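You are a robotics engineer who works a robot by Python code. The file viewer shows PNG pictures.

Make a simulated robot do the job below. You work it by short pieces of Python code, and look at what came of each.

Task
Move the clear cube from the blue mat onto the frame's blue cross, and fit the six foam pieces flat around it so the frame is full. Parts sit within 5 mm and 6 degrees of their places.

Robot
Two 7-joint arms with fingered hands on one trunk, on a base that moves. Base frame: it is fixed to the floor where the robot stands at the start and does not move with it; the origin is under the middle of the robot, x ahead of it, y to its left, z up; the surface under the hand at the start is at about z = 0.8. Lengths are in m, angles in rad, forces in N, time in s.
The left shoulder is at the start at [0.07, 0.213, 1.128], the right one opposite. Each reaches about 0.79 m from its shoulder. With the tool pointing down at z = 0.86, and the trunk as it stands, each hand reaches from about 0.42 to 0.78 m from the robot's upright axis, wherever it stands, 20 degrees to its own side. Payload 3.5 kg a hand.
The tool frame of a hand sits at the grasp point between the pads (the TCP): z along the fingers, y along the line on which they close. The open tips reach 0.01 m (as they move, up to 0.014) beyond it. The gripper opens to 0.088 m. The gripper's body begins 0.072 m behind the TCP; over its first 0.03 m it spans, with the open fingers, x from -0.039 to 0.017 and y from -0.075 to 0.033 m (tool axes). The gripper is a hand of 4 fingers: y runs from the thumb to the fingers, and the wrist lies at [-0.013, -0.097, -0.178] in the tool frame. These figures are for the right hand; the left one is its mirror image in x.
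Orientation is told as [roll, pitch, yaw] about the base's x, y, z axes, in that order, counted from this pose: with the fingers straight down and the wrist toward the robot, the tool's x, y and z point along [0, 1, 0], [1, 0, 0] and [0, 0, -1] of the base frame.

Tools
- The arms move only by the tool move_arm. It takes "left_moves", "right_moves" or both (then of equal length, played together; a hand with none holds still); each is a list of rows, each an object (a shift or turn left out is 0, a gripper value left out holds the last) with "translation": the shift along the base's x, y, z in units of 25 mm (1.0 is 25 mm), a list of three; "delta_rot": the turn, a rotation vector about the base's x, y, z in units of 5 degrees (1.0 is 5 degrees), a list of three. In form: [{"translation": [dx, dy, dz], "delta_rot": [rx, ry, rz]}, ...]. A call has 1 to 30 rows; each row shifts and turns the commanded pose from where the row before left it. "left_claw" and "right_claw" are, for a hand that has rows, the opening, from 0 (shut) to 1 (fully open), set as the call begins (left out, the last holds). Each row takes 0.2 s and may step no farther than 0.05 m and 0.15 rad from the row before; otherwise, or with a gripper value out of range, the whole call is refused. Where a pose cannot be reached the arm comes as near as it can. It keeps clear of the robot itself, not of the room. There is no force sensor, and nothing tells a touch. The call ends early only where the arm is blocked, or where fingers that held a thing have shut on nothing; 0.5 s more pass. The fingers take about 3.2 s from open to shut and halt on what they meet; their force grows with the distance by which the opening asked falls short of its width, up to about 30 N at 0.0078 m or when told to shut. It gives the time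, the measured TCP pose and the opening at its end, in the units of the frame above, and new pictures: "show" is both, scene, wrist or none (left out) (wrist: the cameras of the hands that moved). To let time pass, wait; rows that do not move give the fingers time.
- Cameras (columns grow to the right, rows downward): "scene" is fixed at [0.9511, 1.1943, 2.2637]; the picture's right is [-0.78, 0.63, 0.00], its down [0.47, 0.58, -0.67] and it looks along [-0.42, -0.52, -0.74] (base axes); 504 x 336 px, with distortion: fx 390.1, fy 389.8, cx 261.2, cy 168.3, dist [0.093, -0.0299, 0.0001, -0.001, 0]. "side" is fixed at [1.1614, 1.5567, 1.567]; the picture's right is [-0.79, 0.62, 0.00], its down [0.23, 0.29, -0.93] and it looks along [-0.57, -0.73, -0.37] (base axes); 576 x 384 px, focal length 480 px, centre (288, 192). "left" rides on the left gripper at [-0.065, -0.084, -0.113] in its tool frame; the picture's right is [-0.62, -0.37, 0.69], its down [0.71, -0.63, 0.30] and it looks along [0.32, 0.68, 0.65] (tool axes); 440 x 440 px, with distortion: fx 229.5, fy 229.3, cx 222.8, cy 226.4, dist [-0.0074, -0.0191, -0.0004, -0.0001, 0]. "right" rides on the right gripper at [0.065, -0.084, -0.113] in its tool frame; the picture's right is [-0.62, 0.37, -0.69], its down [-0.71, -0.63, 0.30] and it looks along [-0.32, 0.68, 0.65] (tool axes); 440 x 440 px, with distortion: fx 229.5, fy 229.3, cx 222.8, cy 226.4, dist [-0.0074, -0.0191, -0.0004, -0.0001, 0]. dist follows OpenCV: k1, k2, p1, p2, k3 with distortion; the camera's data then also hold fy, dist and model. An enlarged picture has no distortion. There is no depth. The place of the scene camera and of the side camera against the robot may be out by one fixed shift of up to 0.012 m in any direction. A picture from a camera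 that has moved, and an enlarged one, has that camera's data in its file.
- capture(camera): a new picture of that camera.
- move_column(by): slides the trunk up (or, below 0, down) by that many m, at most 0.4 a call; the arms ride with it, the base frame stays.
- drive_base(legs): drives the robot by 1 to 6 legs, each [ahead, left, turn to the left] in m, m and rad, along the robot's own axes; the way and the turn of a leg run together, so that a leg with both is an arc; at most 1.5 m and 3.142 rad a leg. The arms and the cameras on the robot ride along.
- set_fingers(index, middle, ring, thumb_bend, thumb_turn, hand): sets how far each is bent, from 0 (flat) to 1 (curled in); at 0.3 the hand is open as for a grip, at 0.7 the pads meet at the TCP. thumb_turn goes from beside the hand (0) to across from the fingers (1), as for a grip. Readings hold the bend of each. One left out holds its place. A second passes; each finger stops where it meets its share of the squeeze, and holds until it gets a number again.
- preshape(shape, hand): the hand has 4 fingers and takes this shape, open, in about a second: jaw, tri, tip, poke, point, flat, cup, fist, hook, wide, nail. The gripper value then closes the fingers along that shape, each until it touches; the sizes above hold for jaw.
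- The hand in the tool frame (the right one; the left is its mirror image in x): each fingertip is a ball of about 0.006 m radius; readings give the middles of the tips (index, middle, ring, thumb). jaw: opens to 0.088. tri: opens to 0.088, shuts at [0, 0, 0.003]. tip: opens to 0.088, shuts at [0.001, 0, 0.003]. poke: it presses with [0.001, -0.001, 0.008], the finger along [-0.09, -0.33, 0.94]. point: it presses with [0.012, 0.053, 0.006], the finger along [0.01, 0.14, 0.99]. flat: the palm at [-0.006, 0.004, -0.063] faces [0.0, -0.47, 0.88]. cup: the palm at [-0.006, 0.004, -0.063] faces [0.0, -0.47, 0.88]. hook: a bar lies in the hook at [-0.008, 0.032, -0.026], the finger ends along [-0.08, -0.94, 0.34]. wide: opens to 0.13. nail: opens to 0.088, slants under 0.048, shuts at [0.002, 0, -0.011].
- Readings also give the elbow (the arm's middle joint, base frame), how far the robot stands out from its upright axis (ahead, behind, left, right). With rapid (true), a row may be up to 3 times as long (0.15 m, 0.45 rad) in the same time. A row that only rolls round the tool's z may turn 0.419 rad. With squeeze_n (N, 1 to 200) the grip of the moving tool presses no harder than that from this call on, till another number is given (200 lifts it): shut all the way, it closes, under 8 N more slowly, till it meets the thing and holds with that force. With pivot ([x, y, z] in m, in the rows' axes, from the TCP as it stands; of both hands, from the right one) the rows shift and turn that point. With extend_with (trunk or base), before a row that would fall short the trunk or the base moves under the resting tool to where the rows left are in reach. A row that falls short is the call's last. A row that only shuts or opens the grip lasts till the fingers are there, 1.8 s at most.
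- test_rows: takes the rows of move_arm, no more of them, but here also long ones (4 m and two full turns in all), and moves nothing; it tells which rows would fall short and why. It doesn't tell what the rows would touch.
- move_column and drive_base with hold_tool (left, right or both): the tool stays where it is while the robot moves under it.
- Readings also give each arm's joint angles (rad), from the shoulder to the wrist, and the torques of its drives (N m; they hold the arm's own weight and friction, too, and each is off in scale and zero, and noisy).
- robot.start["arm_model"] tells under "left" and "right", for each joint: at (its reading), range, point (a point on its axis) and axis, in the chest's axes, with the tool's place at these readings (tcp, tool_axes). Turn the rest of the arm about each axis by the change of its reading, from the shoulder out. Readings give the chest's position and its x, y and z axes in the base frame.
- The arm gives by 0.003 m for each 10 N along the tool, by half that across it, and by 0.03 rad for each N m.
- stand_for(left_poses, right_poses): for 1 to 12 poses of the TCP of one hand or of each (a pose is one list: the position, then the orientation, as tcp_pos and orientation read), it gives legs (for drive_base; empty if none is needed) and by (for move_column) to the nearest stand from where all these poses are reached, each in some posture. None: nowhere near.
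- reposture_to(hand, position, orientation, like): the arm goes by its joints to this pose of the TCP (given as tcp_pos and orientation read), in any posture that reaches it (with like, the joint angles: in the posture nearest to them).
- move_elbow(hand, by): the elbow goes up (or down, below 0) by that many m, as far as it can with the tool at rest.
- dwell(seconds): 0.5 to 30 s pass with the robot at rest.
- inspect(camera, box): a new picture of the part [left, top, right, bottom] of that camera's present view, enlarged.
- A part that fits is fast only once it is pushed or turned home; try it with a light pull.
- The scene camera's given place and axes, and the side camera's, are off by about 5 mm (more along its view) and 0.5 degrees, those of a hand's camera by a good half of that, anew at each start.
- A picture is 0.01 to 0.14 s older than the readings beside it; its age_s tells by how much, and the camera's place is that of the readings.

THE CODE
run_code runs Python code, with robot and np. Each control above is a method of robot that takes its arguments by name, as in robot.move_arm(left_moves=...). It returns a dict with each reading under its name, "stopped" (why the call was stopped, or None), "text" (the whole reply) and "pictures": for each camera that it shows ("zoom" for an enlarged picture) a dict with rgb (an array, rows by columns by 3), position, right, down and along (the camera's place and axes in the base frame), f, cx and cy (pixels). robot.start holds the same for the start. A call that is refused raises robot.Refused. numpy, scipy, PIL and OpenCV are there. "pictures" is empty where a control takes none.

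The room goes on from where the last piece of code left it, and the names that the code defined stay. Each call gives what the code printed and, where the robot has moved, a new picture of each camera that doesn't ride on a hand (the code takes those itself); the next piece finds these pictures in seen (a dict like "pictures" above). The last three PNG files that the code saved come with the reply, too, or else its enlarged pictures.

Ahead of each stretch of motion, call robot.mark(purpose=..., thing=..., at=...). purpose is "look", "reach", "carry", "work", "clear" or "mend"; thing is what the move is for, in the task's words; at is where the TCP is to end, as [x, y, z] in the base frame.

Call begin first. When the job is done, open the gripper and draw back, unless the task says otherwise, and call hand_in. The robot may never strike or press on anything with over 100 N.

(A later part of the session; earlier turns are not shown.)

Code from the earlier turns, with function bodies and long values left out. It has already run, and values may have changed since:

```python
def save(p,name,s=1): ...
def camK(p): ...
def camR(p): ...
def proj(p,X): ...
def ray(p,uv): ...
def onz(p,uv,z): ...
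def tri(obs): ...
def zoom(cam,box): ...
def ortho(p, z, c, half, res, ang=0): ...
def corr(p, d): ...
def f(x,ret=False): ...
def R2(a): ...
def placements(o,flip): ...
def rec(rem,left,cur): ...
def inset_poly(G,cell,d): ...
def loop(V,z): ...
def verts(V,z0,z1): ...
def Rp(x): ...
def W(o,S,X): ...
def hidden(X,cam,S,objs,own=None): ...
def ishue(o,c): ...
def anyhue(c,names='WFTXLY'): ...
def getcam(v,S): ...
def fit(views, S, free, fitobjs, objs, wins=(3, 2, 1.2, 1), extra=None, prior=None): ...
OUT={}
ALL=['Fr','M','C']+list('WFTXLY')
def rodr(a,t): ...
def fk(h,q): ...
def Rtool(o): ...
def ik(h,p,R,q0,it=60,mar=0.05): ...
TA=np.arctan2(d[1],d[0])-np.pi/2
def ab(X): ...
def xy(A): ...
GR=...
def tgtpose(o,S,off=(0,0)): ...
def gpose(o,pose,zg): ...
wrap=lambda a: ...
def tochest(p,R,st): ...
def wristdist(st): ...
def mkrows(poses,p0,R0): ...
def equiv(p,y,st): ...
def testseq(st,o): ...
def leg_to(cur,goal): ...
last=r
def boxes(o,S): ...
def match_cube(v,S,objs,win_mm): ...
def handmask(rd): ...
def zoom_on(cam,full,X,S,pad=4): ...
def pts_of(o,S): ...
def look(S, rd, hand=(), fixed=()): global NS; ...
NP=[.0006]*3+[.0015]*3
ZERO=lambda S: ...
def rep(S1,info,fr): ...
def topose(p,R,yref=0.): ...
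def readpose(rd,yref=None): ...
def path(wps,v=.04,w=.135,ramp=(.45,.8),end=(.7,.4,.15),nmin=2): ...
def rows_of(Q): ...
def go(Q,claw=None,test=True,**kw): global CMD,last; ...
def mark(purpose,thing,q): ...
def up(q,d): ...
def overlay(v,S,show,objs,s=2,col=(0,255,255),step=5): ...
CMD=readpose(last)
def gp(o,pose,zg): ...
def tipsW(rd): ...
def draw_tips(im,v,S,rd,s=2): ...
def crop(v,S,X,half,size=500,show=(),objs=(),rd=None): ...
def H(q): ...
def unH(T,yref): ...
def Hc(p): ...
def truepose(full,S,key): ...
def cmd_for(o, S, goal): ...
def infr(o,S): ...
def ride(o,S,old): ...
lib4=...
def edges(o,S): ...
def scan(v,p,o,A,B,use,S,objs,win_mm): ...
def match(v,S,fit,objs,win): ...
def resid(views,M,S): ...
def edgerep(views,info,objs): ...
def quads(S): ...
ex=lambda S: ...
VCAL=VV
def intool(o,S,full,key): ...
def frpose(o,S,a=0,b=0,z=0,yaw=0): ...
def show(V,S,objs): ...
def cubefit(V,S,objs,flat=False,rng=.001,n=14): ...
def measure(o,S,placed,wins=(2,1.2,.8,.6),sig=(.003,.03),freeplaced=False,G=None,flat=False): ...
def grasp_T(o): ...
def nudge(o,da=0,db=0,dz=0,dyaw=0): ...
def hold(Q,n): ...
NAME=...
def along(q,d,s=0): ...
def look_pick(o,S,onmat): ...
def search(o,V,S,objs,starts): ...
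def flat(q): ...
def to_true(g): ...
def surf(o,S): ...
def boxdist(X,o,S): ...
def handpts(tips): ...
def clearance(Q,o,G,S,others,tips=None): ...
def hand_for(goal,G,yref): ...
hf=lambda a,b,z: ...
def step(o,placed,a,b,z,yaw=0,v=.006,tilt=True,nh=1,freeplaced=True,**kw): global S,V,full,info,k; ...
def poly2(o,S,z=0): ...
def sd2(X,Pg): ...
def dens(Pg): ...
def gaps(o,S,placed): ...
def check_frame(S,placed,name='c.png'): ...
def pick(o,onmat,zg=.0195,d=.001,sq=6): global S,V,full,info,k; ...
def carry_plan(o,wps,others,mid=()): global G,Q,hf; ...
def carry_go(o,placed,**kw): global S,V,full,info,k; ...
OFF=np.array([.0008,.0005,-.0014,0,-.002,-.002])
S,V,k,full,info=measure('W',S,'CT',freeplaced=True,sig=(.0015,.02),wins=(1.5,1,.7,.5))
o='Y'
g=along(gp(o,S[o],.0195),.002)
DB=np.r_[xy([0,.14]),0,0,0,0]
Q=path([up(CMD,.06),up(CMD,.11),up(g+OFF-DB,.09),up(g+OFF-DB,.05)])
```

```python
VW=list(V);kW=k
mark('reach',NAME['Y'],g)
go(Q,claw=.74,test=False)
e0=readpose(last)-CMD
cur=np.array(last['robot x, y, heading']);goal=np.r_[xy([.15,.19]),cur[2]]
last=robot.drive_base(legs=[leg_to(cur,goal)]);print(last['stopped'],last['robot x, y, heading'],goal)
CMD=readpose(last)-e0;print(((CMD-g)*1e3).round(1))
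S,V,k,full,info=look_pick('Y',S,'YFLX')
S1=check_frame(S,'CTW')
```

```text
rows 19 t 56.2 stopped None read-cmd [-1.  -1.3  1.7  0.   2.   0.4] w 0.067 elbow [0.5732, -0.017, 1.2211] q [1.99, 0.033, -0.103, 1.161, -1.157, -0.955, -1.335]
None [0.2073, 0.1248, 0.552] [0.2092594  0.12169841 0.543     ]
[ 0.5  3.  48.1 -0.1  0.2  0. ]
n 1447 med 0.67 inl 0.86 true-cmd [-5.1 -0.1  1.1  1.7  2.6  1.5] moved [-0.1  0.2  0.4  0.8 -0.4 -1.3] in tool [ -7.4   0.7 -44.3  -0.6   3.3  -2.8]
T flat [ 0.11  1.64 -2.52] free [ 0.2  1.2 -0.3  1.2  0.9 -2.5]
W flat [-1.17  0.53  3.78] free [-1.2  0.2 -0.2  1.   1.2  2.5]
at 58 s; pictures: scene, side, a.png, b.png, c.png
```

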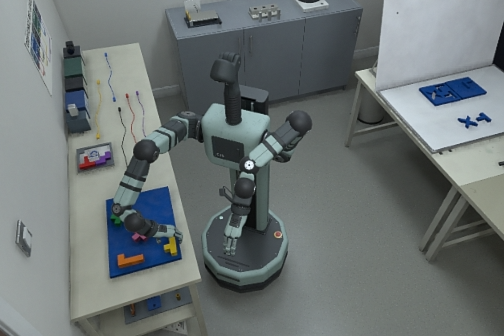

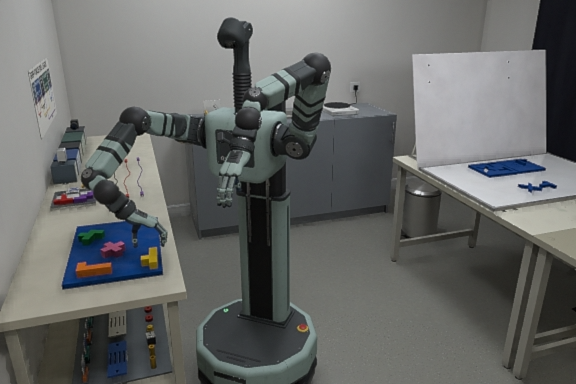

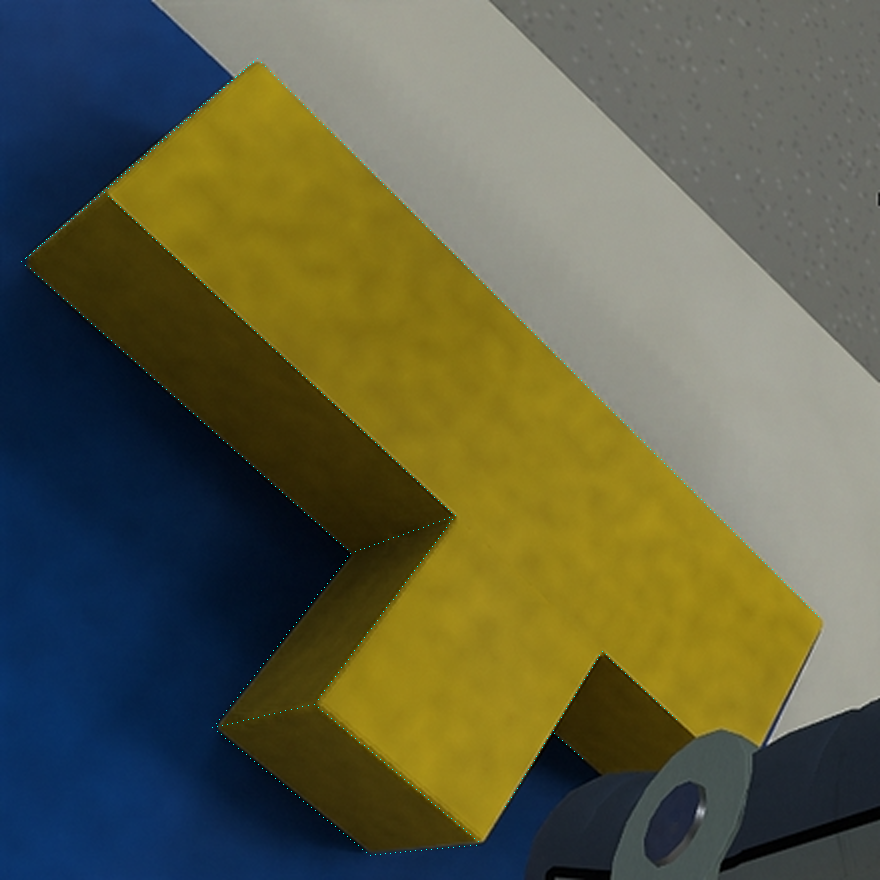

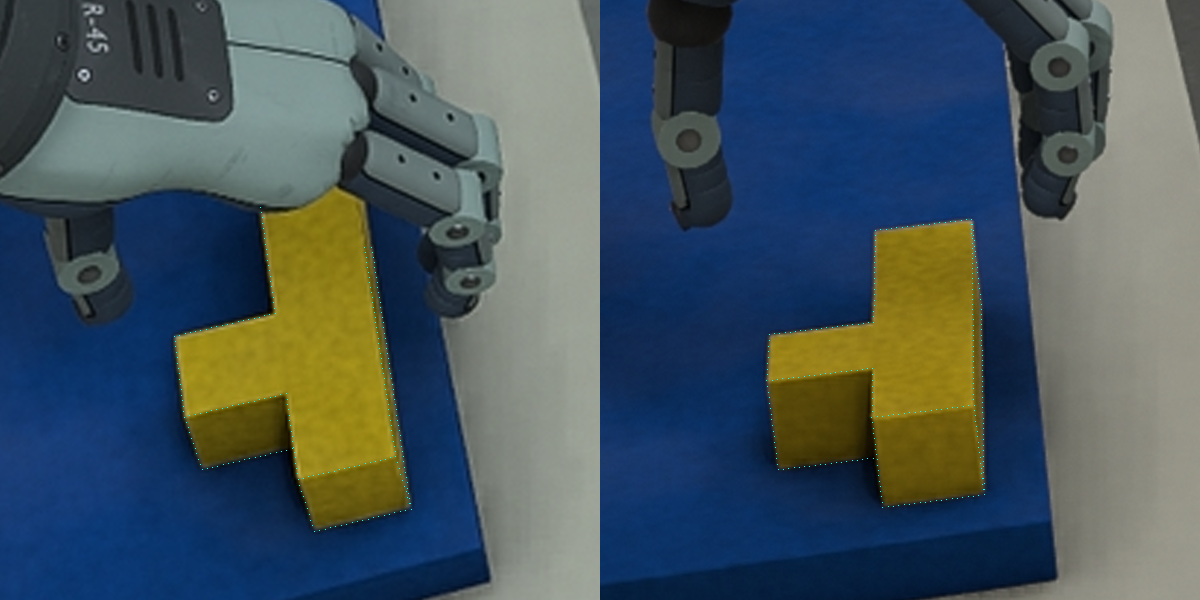

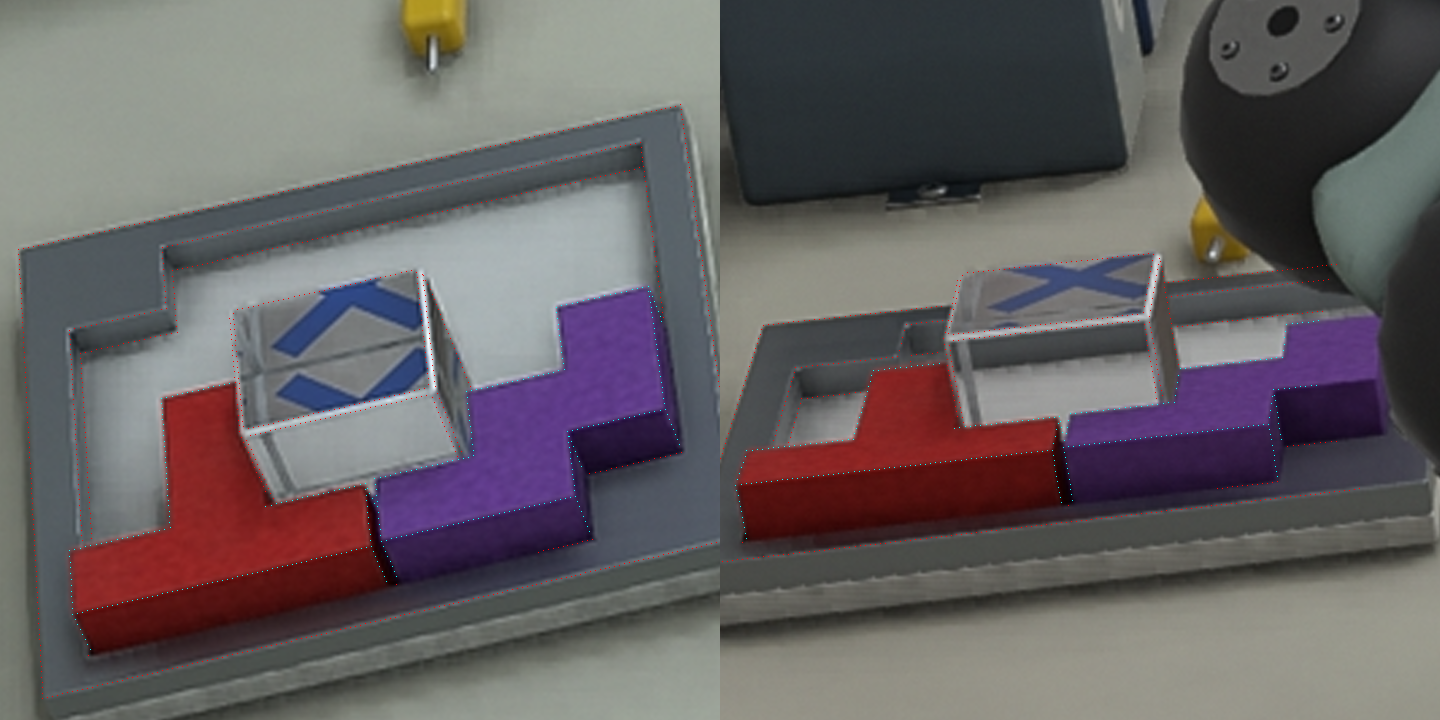

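```python
lib5=r'''
_match4=match if '_match4' not in globals() else _match4
def face_normals(o):
    G_=OUT[o];n=len(G_);ar=np.sign(np.sum(G_[:,0]*np.roll(G_[:,1],-1)-G_[:,1]*np.roll(G_[:,0],-1)))
    E=np.roll(G_,-1,0)-G_;E=E/np.linalg.norm(E,axis=1)[:,None];no=np.c_[E[:,1],-E[:,0],np.zeros(n)]*ar
    Ep=np.roll(E,1,0);cvx=(Ep[:,0]*E[:,1]-Ep[:,1]*E[:,0])*ar>0;z=np.tile([0,0,1.],(n,1))
    return np.r_[no,no,no],np.r_[z,-z,np.roll(no,1,0)],np.r_[np.ones(2*n,bool),cvx]
FN={o:face_normals(o) for o in 'WFTXLY'}
def match(v,S,fit,objs,win):
    out=_match4(v,S,fit,objs,win);p=getcam(v,S)
    for m in out:
        o=m['o']
        if o not in FN: continue
        R=Rp(S[o]);n1,n2,cv=[a[m['ei']] for a in FN[o]];n1=n1@R.T;n2=n2@R.T
        d=p['position']-m['X'];c1=(d*n1).sum(1);c2=(d*n2).sum(1);l=np.hypot(c1,c2);sil=c1*c2<0
        w1=np.where(sil,np.abs(c2)/l,.707);w2=np.where(sil,np.abs(c1)/l,.707)
        sh=((w1-1)[:,None]*n1+(w2-1)[:,None]*n2)*cv[:,None]
        m['pb']=((proj(p,m['X']+sh*1e-4)-proj(p,m['X']))*m['N']).sum(1)/1e-4
        m['sig']=np.where(sil,m['sig'],np.hypot(m['sig'],.2/m['mm']))
    return out
'''
exec(lib5)
exec(lib4.split('def resid')[1].split('def edgerep')[0].join(['def resid','']).replace("if 'bev' in m else 0)","if 'bev' in m else 0)+(m['pb']*S['pbev'][0] if 'pb' in m else 0)"))
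S['pbev']=np.array([.0005])
for p in 'TW': S[p]=S1[p].copy()
Vf,_,_=look(S,last,fixed=['Fr'])
VA=[dict(v,skip=('C','T','W')) for v in VCAL]+VW+V+Vf[:1]
keys=sorted({c for v in VA for c in v['c'] if c[0]=='n'})
fr={o:[.01,.01,.01,0,0,.1] for o in ALL}
fr.update(sc=.009,si=.009,l=[.003]*3+[.005]*3,r=[.003]*3+[.005]*3,fgap=.001,fout=.001,fh=.001,bev=.0005,fz=.0001,xz=.0001,pbev=.001,ins=.0003,h=.0003)
for c in keys: fr[c]=NP
ex2=lambda S:np.r_[[(S[o][2]-S['M'][2])/5e-5 for o in 'FXLY'],[(S[o][2]-S['Fr'][2])/3e-5 for o in 'CTW']]
S2,info=fit(VA,S,fr,ALL,ALL,wins=(1.2,.8,.6),extra=ex2,prior=dict(ZERO(S),fz=[0.],xz=[.0001]));rep(S2,info,fr)
for p in 'CTW': print(p,(infr(p,S2)*1e3).round(2))
```

```text
n 18580 med 0.41 inl 0.96
Fr [ 715.51 -427.07  811.48    0.      0.   -341.74] [0.47 0.31 1.72 0.   0.   1.1 ]
M [ 735.78  106.5   818.26    0.      0.   -378.29] [0.33 0.3  1.72 0.   0.   0.99]
C [ 724.29 -404.64  811.51    0.      0.   -337.9 ] [0.46 0.31 1.72 0.   0.   1.2 ]
W [ 690.04 -374.55  811.46    0.      0.   -338.78] [0.44 0.3  1.72 0.   0.   1.44]
F [  786.      11.4    818.47     0.       0.   -2289.37] [0.29 0.31 1.72 0.   0.   1.05]
T [ 765.51 -395.09  811.45    0.      0.   -340.58] [0.45 0.32 1.72 0.   0.   1.41]
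X [757.92 147.7  818.56   0.     0.   187.93] [0.35 0.3  1.72 0.   0.   1.1 ]
L [  850.71   231.83   818.62     0.       0.   -3532.11] [0.4  0.34 1.72 0.   0.   1.14]
Y [  684.51   276.75   818.53     0.83    -0.41 -3549.89] [0.43 0.29 1.72 0.   0.   1.06]
sc [-3.8   5.77 10.78 13.68  0.85 -5.42] [1.25 1.31 1.38 0.22 0.72 0.75]
si [4.11 4.96 5.77 1.88 1.71 0.56] [1.57 1.63 0.91 0.1  0.93 0.39]
l [-2.76 -5.64  5.54 -5.41  2.65 -3.02] [1.23 0.62 1.16 0.76 0.42 0.66]
r [ 2.73  2.12 -1.01 -2.21 -0.3  -1.7 ] [1.22 0.61 1.15 0.94 0.71 0.87]
fgap [0.94] [0.04]
fout [11.9] [0.06]
fh [8.79] [0.08]
bev [-0.1] [0.13]
fz [0.08] [0.05]
xz [0.29] [0.05]
pbev [0.66] [0.05]
ins [0.43] [0.01]
h [24.02] [0.03]
n0 [ 0.12 -0.08 -0.22  0.08  1.18 -0.39] [0.31 0.3  0.31 0.69 0.69 0.61]
n1 [ 0.85  0.44 -0.1   1.12 -0.5  -0.19] [0.29 0.29 0.29 0.65 0.68 0.61]
n2 [-0.41 -0.44 -0.28 -0.86  0.12  0.21] [0.29 0.3  0.29 0.72 0.72 0.63]
n27 [ 0.15  0.01 -0.96  1.16  0.04  0.43] [0.36 0.41 0.32 0.75 0.7  0.72]
n28 [ 0.1  -0.09  0.94  0.61 -1.13 -0.52] [0.4  0.5  0.41 1.19 1.2  0.88]
n3 [-0.69 -0.07  0.51 -1.52 -0.39  0.16] [0.3  0.3  0.29 0.81 0.92 0.74]
n4 [-0.01  0.32  0.07 -0.79  0.65  0.14] [0.33 0.38 0.3  0.89 1.04 0.86]
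C [0.75 0.07 0.03 0.   0.   3.84]
T [ 0.39  1.28 -0.03  0.    0.    1.16]
W [-0.8   0.14 -0.02  0.    0.    2.96]
at 58 s; pictures: 430_zoom.png, 431_zoom.png
```

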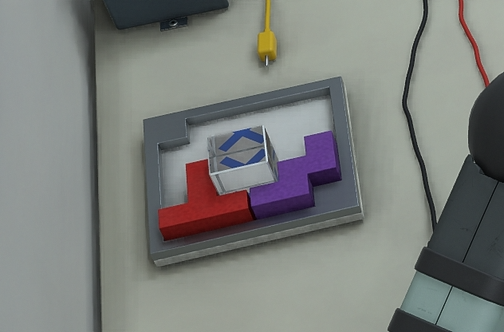

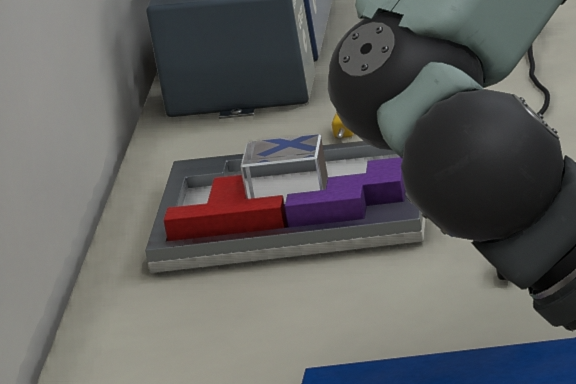

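```python
S=S2
e=truepose(full,S,k)-CMD;print((e*1e3).round(1))
OFF=np.r_[-e[:3],0,-.002,-.001]
pick('Y','YFLX',d=.002,sq=8)
```

```text
[-3.3 -1.5  0.7 -1.1 -0.8  3.5]
rows 6 t 59.6 stopped None read-cmd [-4.2 -4.   1.3 -0.5  0.6  2. ] w 0.067 elbow [0.6328, 0.1202, 1.1875] q [1.868, 0.026, -0.127, 1.098, -1.121, -0.901, -1.4]
n 1216 med 0.56 inl 0.86 true-cmd [-5.  -2.4  0.6 -0.6  0.7  3.6] moved [-0.   0.2  0.3 -0.   2.9 -1.5] in tool [-3.2 -1.6  4.8  0.1 -2.6 -2.9]
rows 1 t 61.9 stopped None read-cmd [-4.1 -4.2  1.4 -0.5  0.6  2. ] w 0.0407 elbow [0.6328, 0.1202, 1.1875] q [1.869, 0.026, -0.127, 1.098, -1.121, -0.901, -1.4]
[[0.005, 0.0235, 0.0037], [-0.0099, 0.0237, 0.0026], [-0.0228, 0.0236, -0.0005], [0.0003, -0.0315, 0.003]]
n 1122 med 0.60 inl 0.86 true-cmd [-5.8 -1.8 -0.4 -0.5  1.1  4.6] moved [  1.3  -0.8   0.4  -9.7  -1.2 -23.3] in tool [ -5.8  -1.2   6.3   8.5   2.9 -27.2]
at 62 s; pictures: scene, side, a.png, b.png
```

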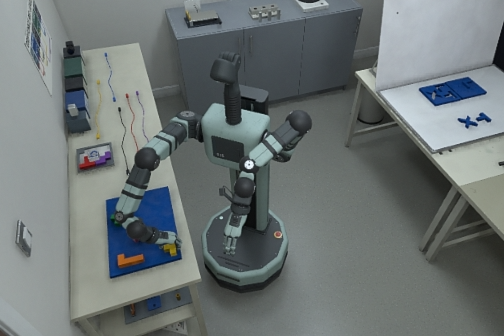

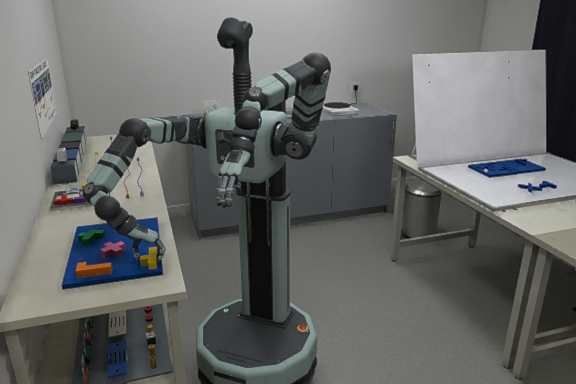

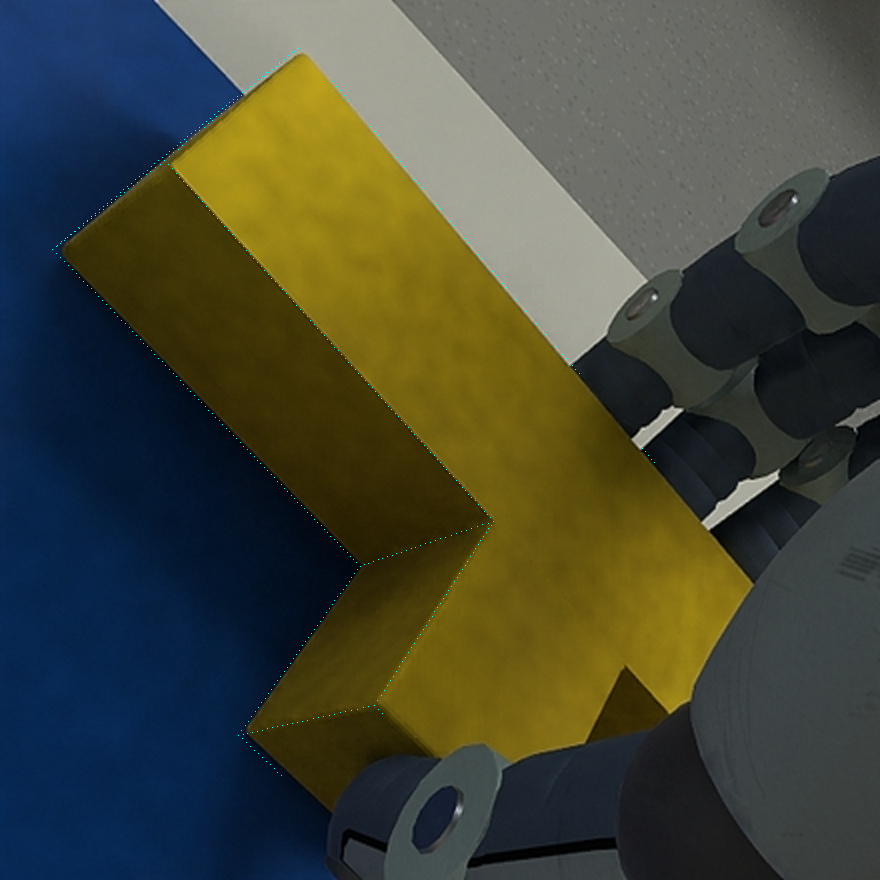

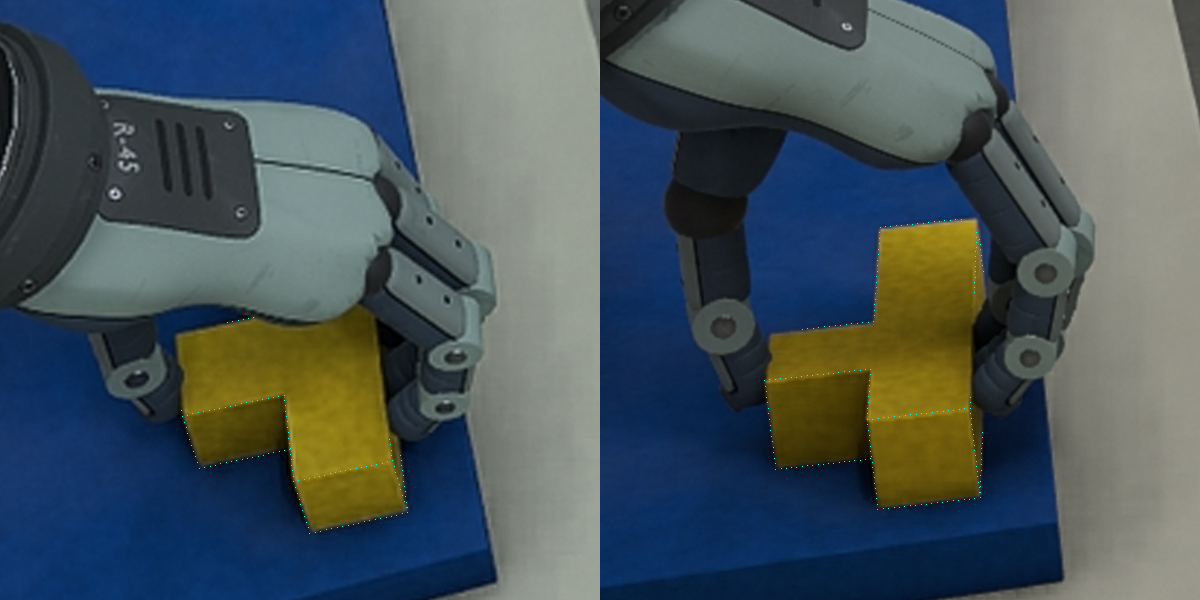

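```python
OFF=np.array([.0035,.002,-.001,0,-.002,-.001])
print(carry_plan('Y',[(-.01,.06,.095),(.005,-.006,.075),(.005,-.005,.04),(.0045,-.005,.02)],'CTWFLX'))
t=robot.test_rows(right_moves=rows_of(Q))['text'] if len(Q)<=30 else 'long';print(t)
print(np.c_[ab(Q),Q[:,2],np.degrees(Q[:,5]-TA)].round(3))
```

```text
clearance (hand, piece) mm {'Fr': (17.8, 10.2), 'C': (9.5, 7.8), 'T': (12.5, 4.0)}
30 rows
4.0
every row is in reach
right fingertips at the last pose, as now bent (base frame): [[0.789, -0.467, 0.847], [0.785, -0.482, 0.847], [0.781, -0.494, 0.85], [0.735, -0.455, 0.847]]
[[  0.543   0.523   0.855 178.006]
 [  0.543   0.523   0.886 178.006]
 [  0.551   0.509   0.908 173.921]
 [  0.565   0.483   0.912 166.465]
 [  0.579   0.457   0.914 159.008]
 [  0.592   0.431   0.915 151.552]
 [  0.606   0.405   0.916 144.096]
 [  0.62    0.379   0.917 136.64 ]
 [  0.634   0.353   0.918 129.184]
 [  0.648   0.327   0.919 121.728]
 [  0.661   0.302   0.919 114.272]
 [  0.675   0.276   0.92  106.816]
 [  0.689   0.25    0.92   99.359]
 [  0.703   0.224   0.92   91.903]
 [  0.717   0.198   0.92   84.447]
 [  0.731   0.172   0.921  76.991]
 [  0.745   0.146   0.921  69.535]
 [  0.759   0.119   0.921  62.079]
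 [  0.773   0.093   0.921  54.623]
 [  0.787   0.066   0.921  47.167]
 [  0.801   0.039   0.921  39.711]
 [  0.815   0.011   0.92   32.254]
 [  0.83   -0.017   0.92   24.798]
 [  0.844  -0.046   0.919  17.342]
 [  0.86   -0.078   0.918   9.886]
 [  0.875  -0.113   0.914   3.561]
 [  0.883  -0.145   0.896   3.449]
 [  0.884  -0.147   0.869   3.449]
 [  0.884  -0.147   0.854   3.449]
 [  0.884  -0.147   0.848   3.449]]
at 62 s; pictures: scene, side
```

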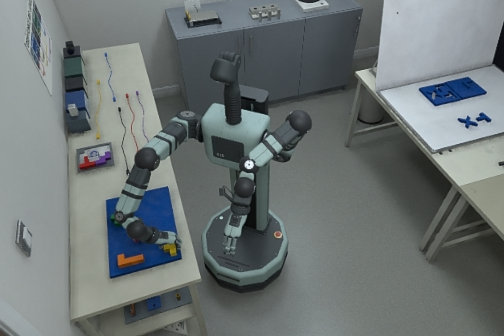

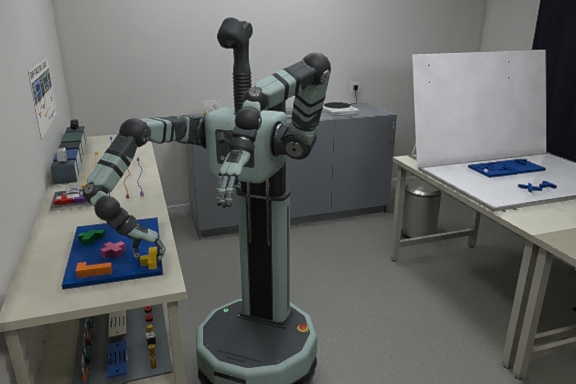

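```python
carry_go('Y','CTW',test=False)
```

```text
rows 30 t 69.1 stopped None read-cmd [-2.7 -3.6  4.5 -4.6  2.3  0.5] w 0.0404 elbow [0.5656, -0.2419, 1.1982] q [2.594, 1.192, -1.484, 1.086, -0.761, -0.087, -0.157]
[[0.0042, 0.0238, 0.0029], [-0.0087, 0.0226, 0.0029], [-0.0241, 0.0225, 0.0004], [0.0003, -0.0315, 0.003]]
n 4557 med 0.27 inl 0.97 true-cmd [-1.8 -3.6  2.6 -6.8  1.7 -0.6]
Y in frame [  7.45  -6.75  20.38 -13.72   3.68 -11.12] n 1027 inl 0.90
C in frame [0.57 0.09 0.03 0.   0.   3.8 ] n 1228 inl 0.98
T in frame [ 0.31  1.01 -0.03  0.    0.    1.79] n 1019 inl 0.96
W in frame [-0.84  0.13 -0.02  0.    0.    3.44] n 442 inl 0.95
in tool [ -5.   -1.6   5.3   1.3   9.3 -36.7]
gaps {'Fr': -8.39}
at 69 s; pictures: scene, side, a.png, b.png
```

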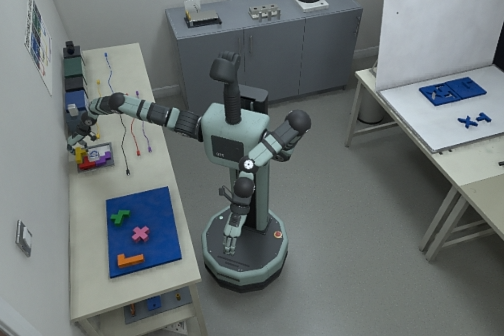

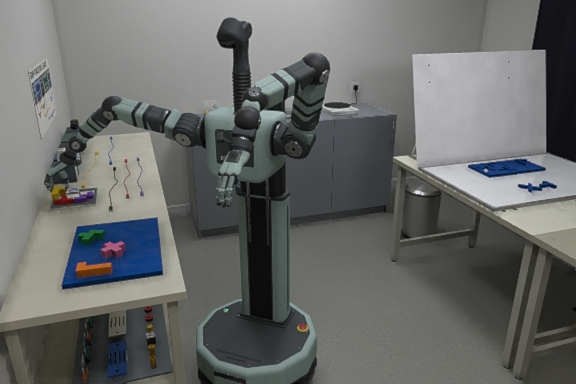

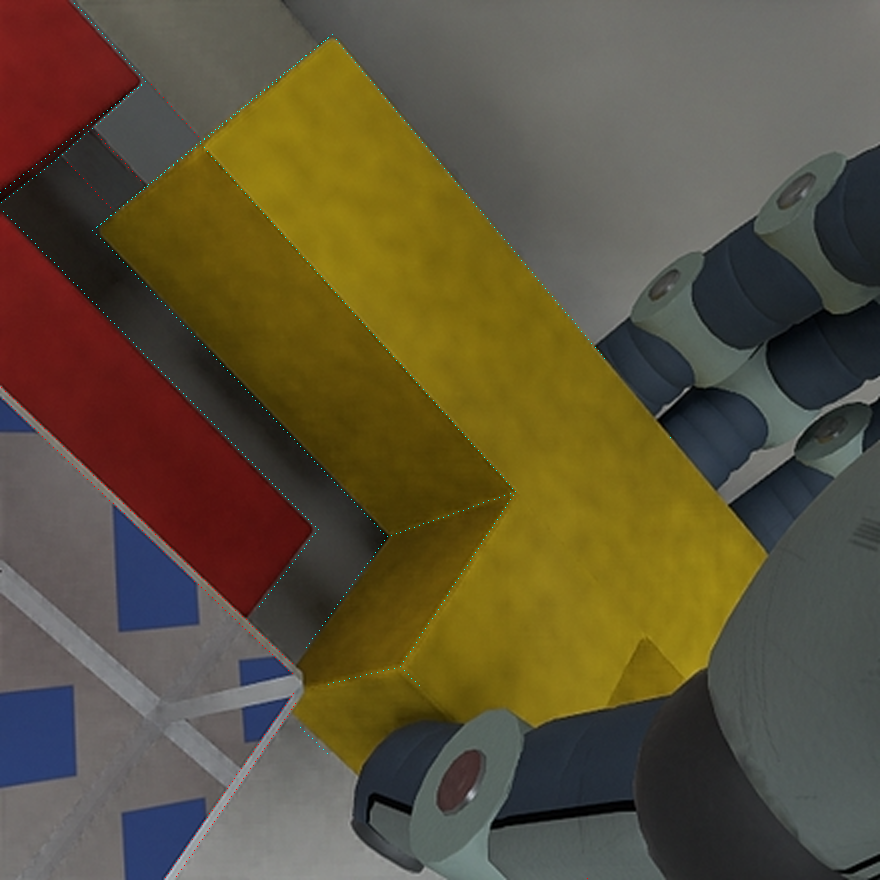

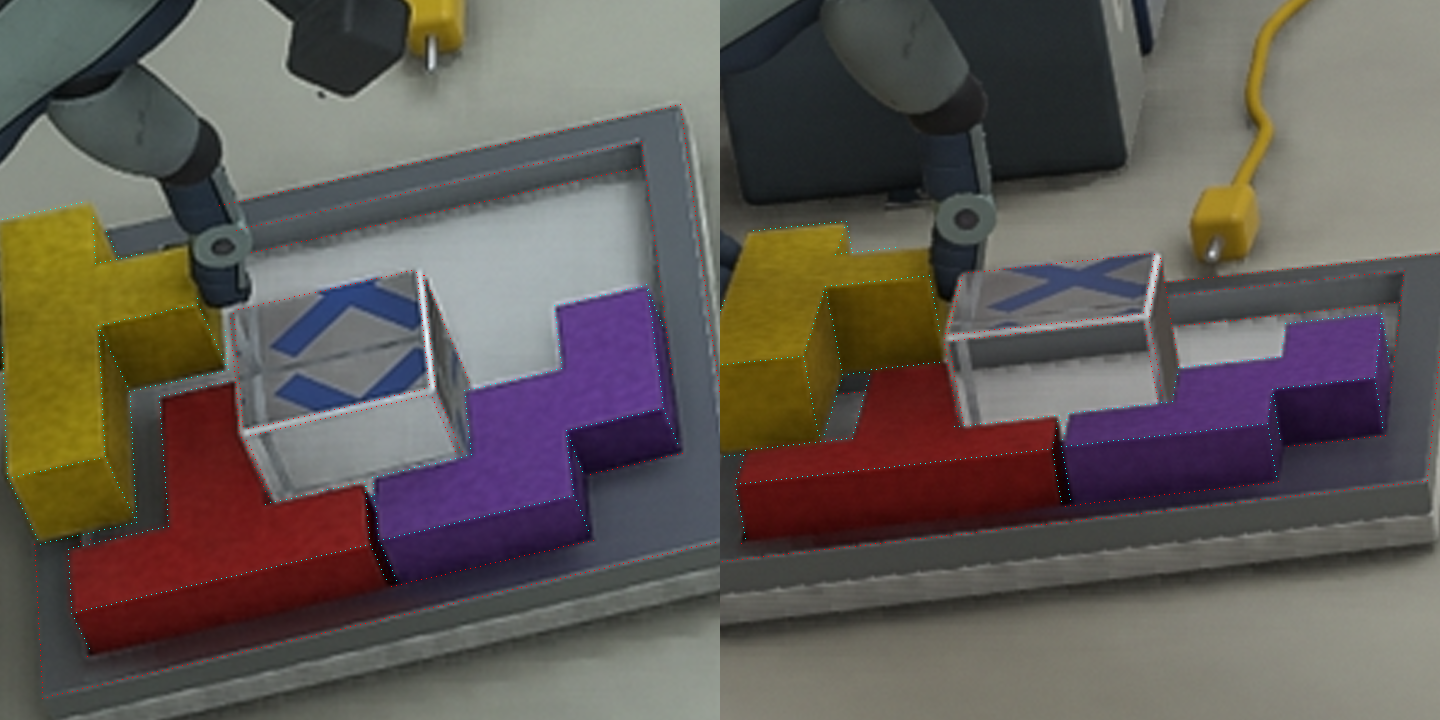

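```python
step('Y','CTW',.4,.3,11)
```

```text
rows 5 t 70.2 stopped None read-cmd [-3.2 -3.3  3.  -3.  -0.3 -3.5] w 0.0404 elbow [0.5616, -0.2378, 1.1946] q [2.588, 1.199, -1.47, 1.121, -0.77, -0.056, -0.183]
n 4544 med 0.34 inl 0.96 true-cmd [-1.4 -4.3  1.6 -3.4  0.8 -3.5]
Y in frame [  1.58  -0.2   10.05   4.34 -18.64  -4.41] n 678 inl 0.95
C in frame [0.52 0.07 0.03 0.   0.   3.69] n 1043 inl 0.96
T in frame [ 0.25  1.   -0.03  0.    0.    0.85] n 1151 inl 0.93
W in frame [-0.89  0.11 -0.02  0.    0.    2.36] n 865 inl 0.85
in tool [ -5.   -1.7   5.    1.5  -9.8 -38.2]
gaps {'Fr': -0.8, 'C': 2.33, 'T': 2.06}
at 70 s; pictures: scene, side, a.png, b.png
```

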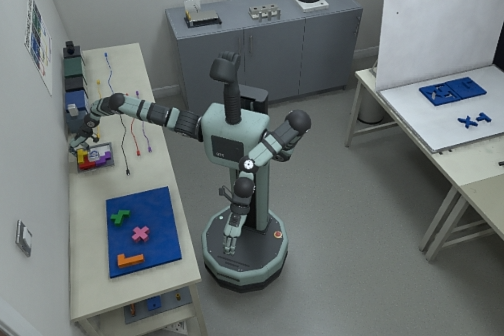

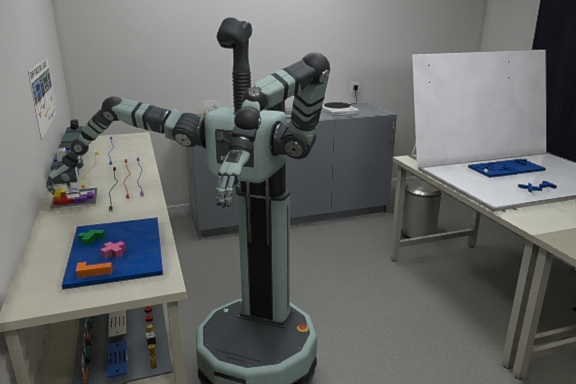

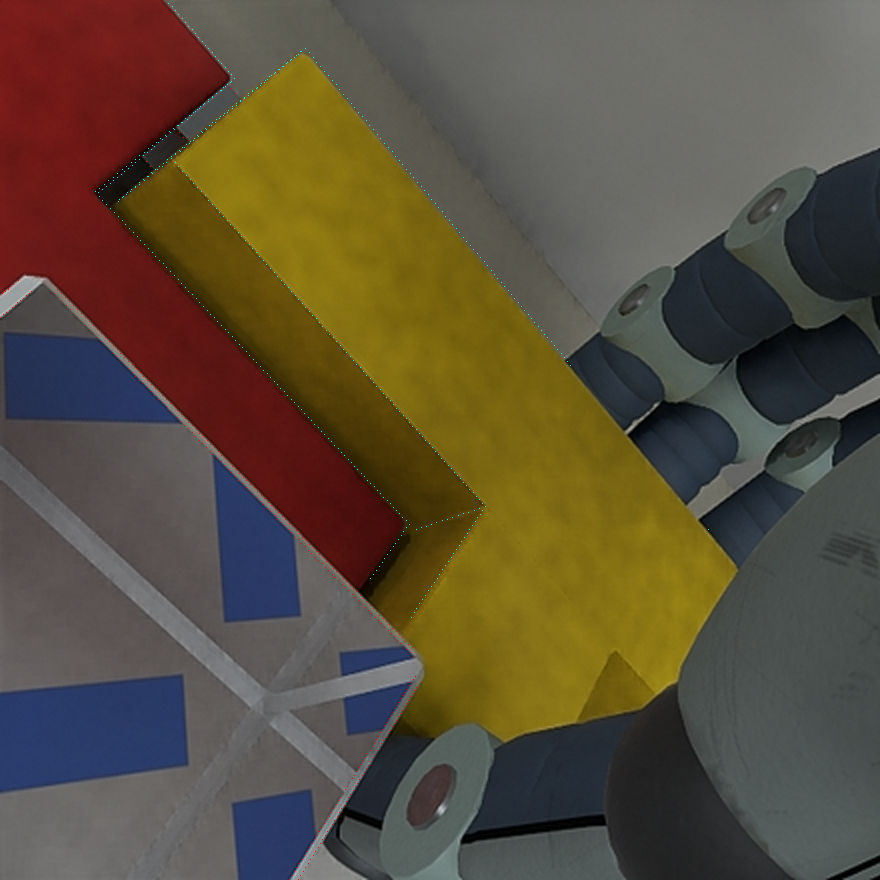

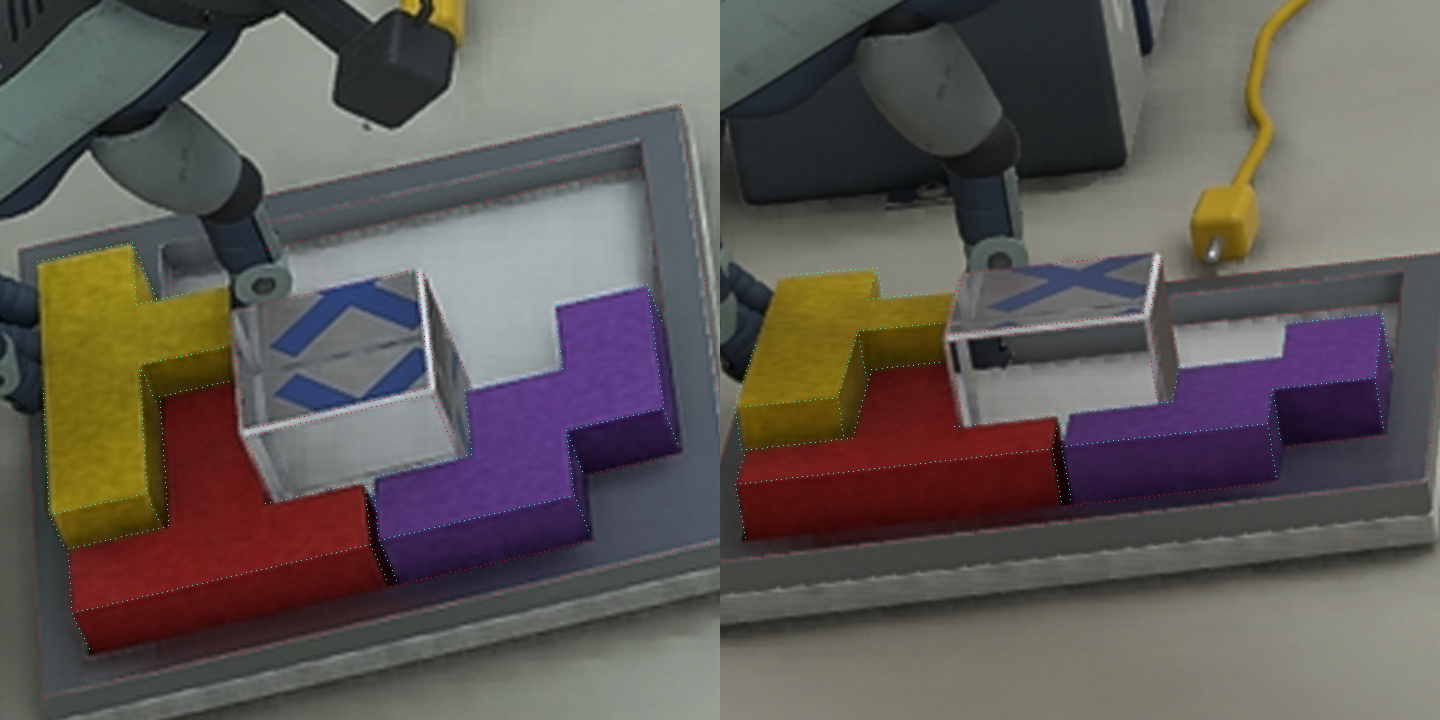

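```python
step('Y','CTW',-.1,.4,8.5,tilt=False)
```

```text
rows 3 t 71.2 stopped None read-cmd [-1.8 -3.6  2.4 -1.3  1.3  1.1] w 0.0404 elbow [0.564, -0.2426, 1.1927] q [2.585, 1.201, -1.466, 1.122, -0.775, -0.056, -0.192]
n 4495 med 0.36 inl 0.95 true-cmd [-0.5 -4.   1.5 -2.7  2.3  1.2]
Y in frame [  0.4    1.18   8.54   5.52 -16.75   7.34] n 639 inl 0.95
C in frame [0.52 0.06 0.03 0.   0.   3.83] n 1081 inl 0.93
T in frame [ 0.11  1.01 -0.03  0.    0.    2.22] n 1090 inl 0.93
W in frame [-0.89  0.09 -0.02  0.    0.    2.96] n 891 inl 0.87
in tool [ -5.   -1.6   5.1   2.4  -9.6 -35.6]
gaps {'Fr': 0.27, 'C': 0.8, 'T': 0.79}
at 71 s; pictures: scene, side, a.png, b.png
```

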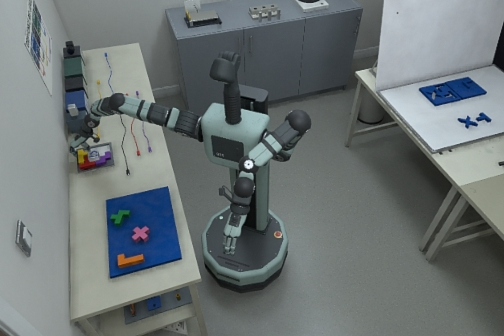

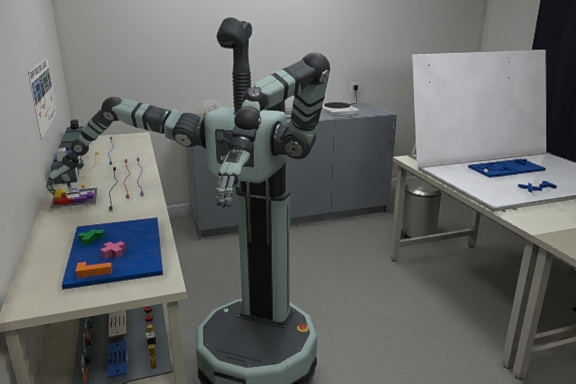

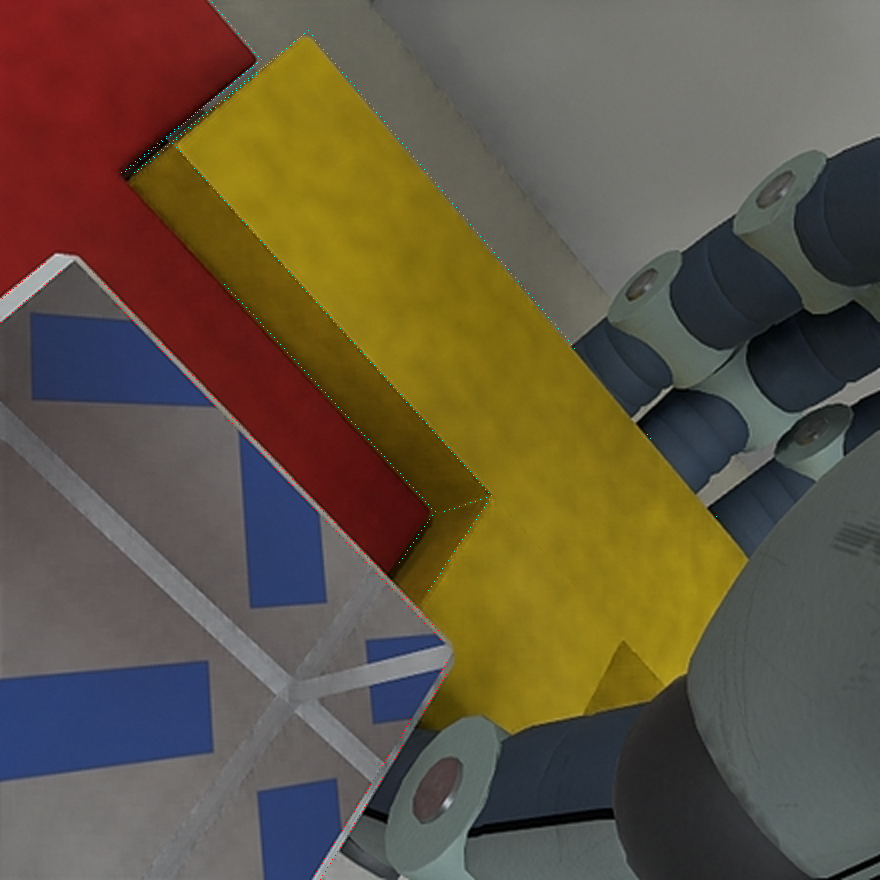

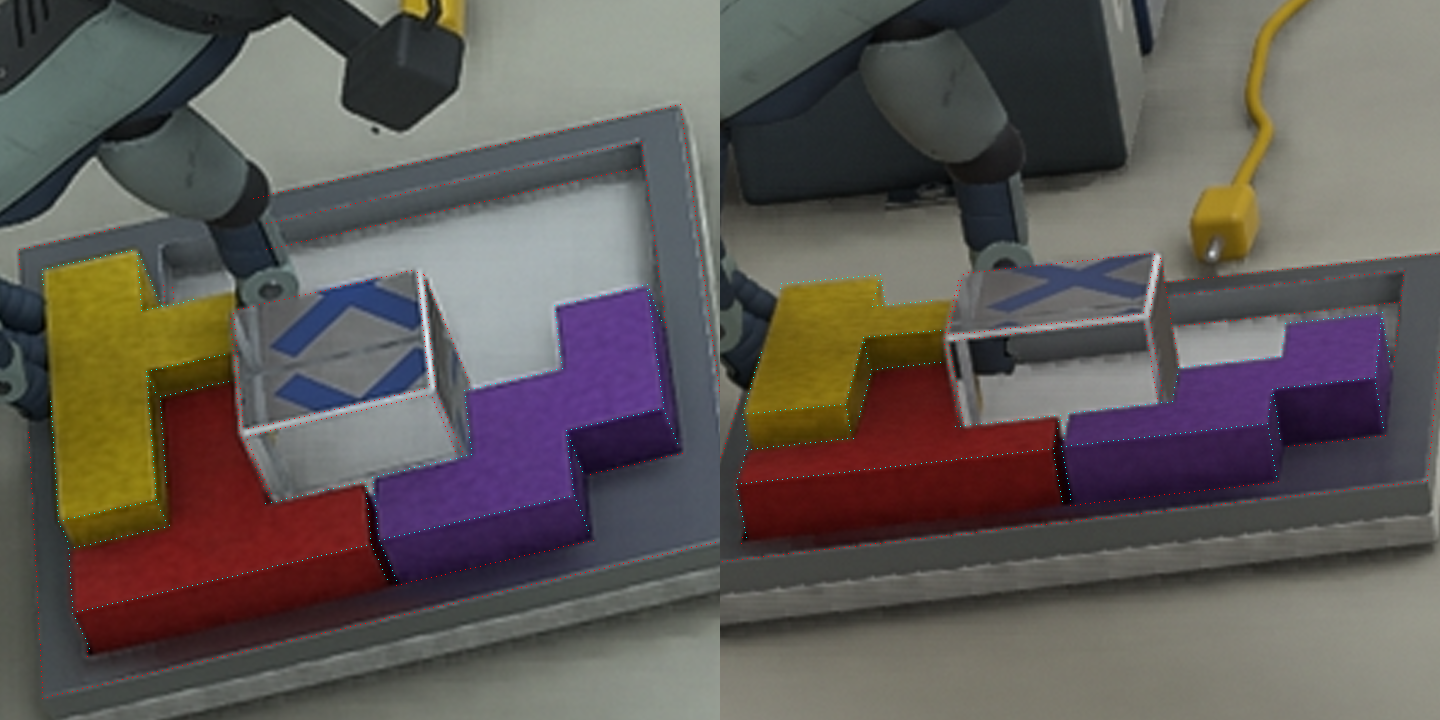

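```python
def step2(o,placed,wps,v=.004,nh=1,**kw):
    global S,V,k,full,info
    G=grasp_T(o);goals=[frpose(o,S,*(np.array(w)*1e-3)) for w in wps]
    for i,q in enumerate(goals): q[3:5]=S[o][3:5]*(1-(i+1)/len(goals))
    go(hold(path([cmd_for(o,S,q) for q in goals],v=v,ramp=(.7,),end=(.6,.25)),nh),**kw)
    S[o]=goals[-1]
    S,V,k,full,info=measure(o,S,placed,G=G,freeplaced=True,sig=(.0015,.02),wins=(1.5,1,.7,.5));gaps(o,S,placed);show(V,S,['Fr',o]+list(placed))
step2('Y','CTW',[(0,1.0,4,3),(.7,.9,0,0)])
```

```text
rows 5 t 72.3 stopped None read-cmd [-1.7 -3.3  2.6 -1.7 -2.7  1.4] w 0.0404 elbow [0.5633, -0.2411, 1.1891] q [2.569, 1.218, -1.433, 1.105, -0.742, -0.07, -0.194]
n 4365 med 0.36 inl 0.96 true-cmd [-1.  -4.9  1.7 -3.4 -1.2 -0.8]
Y in frame [ 0.76 -0.06 -0.03 -3.1  -6.54 10.92] n 579 inl 1.00
C in frame [0.49 0.03 0.03 0.   0.   2.91] n 958 inl 0.91
T in frame [-0.58  0.96 -0.03  0.    0.    2.18] n 1162 inl 0.91
W in frame [-0.92  0.11 -0.02  0.    0.    1.43] n 863 inl 0.94
in tool [ -4.9  -1.5   5.   -1.3 -12.4 -22.6]
gaps {'Fr': -0.25, 'C': 1.9, 'T': 1.8}
at 72 s; pictures: scene, side, a.png, b.png
```

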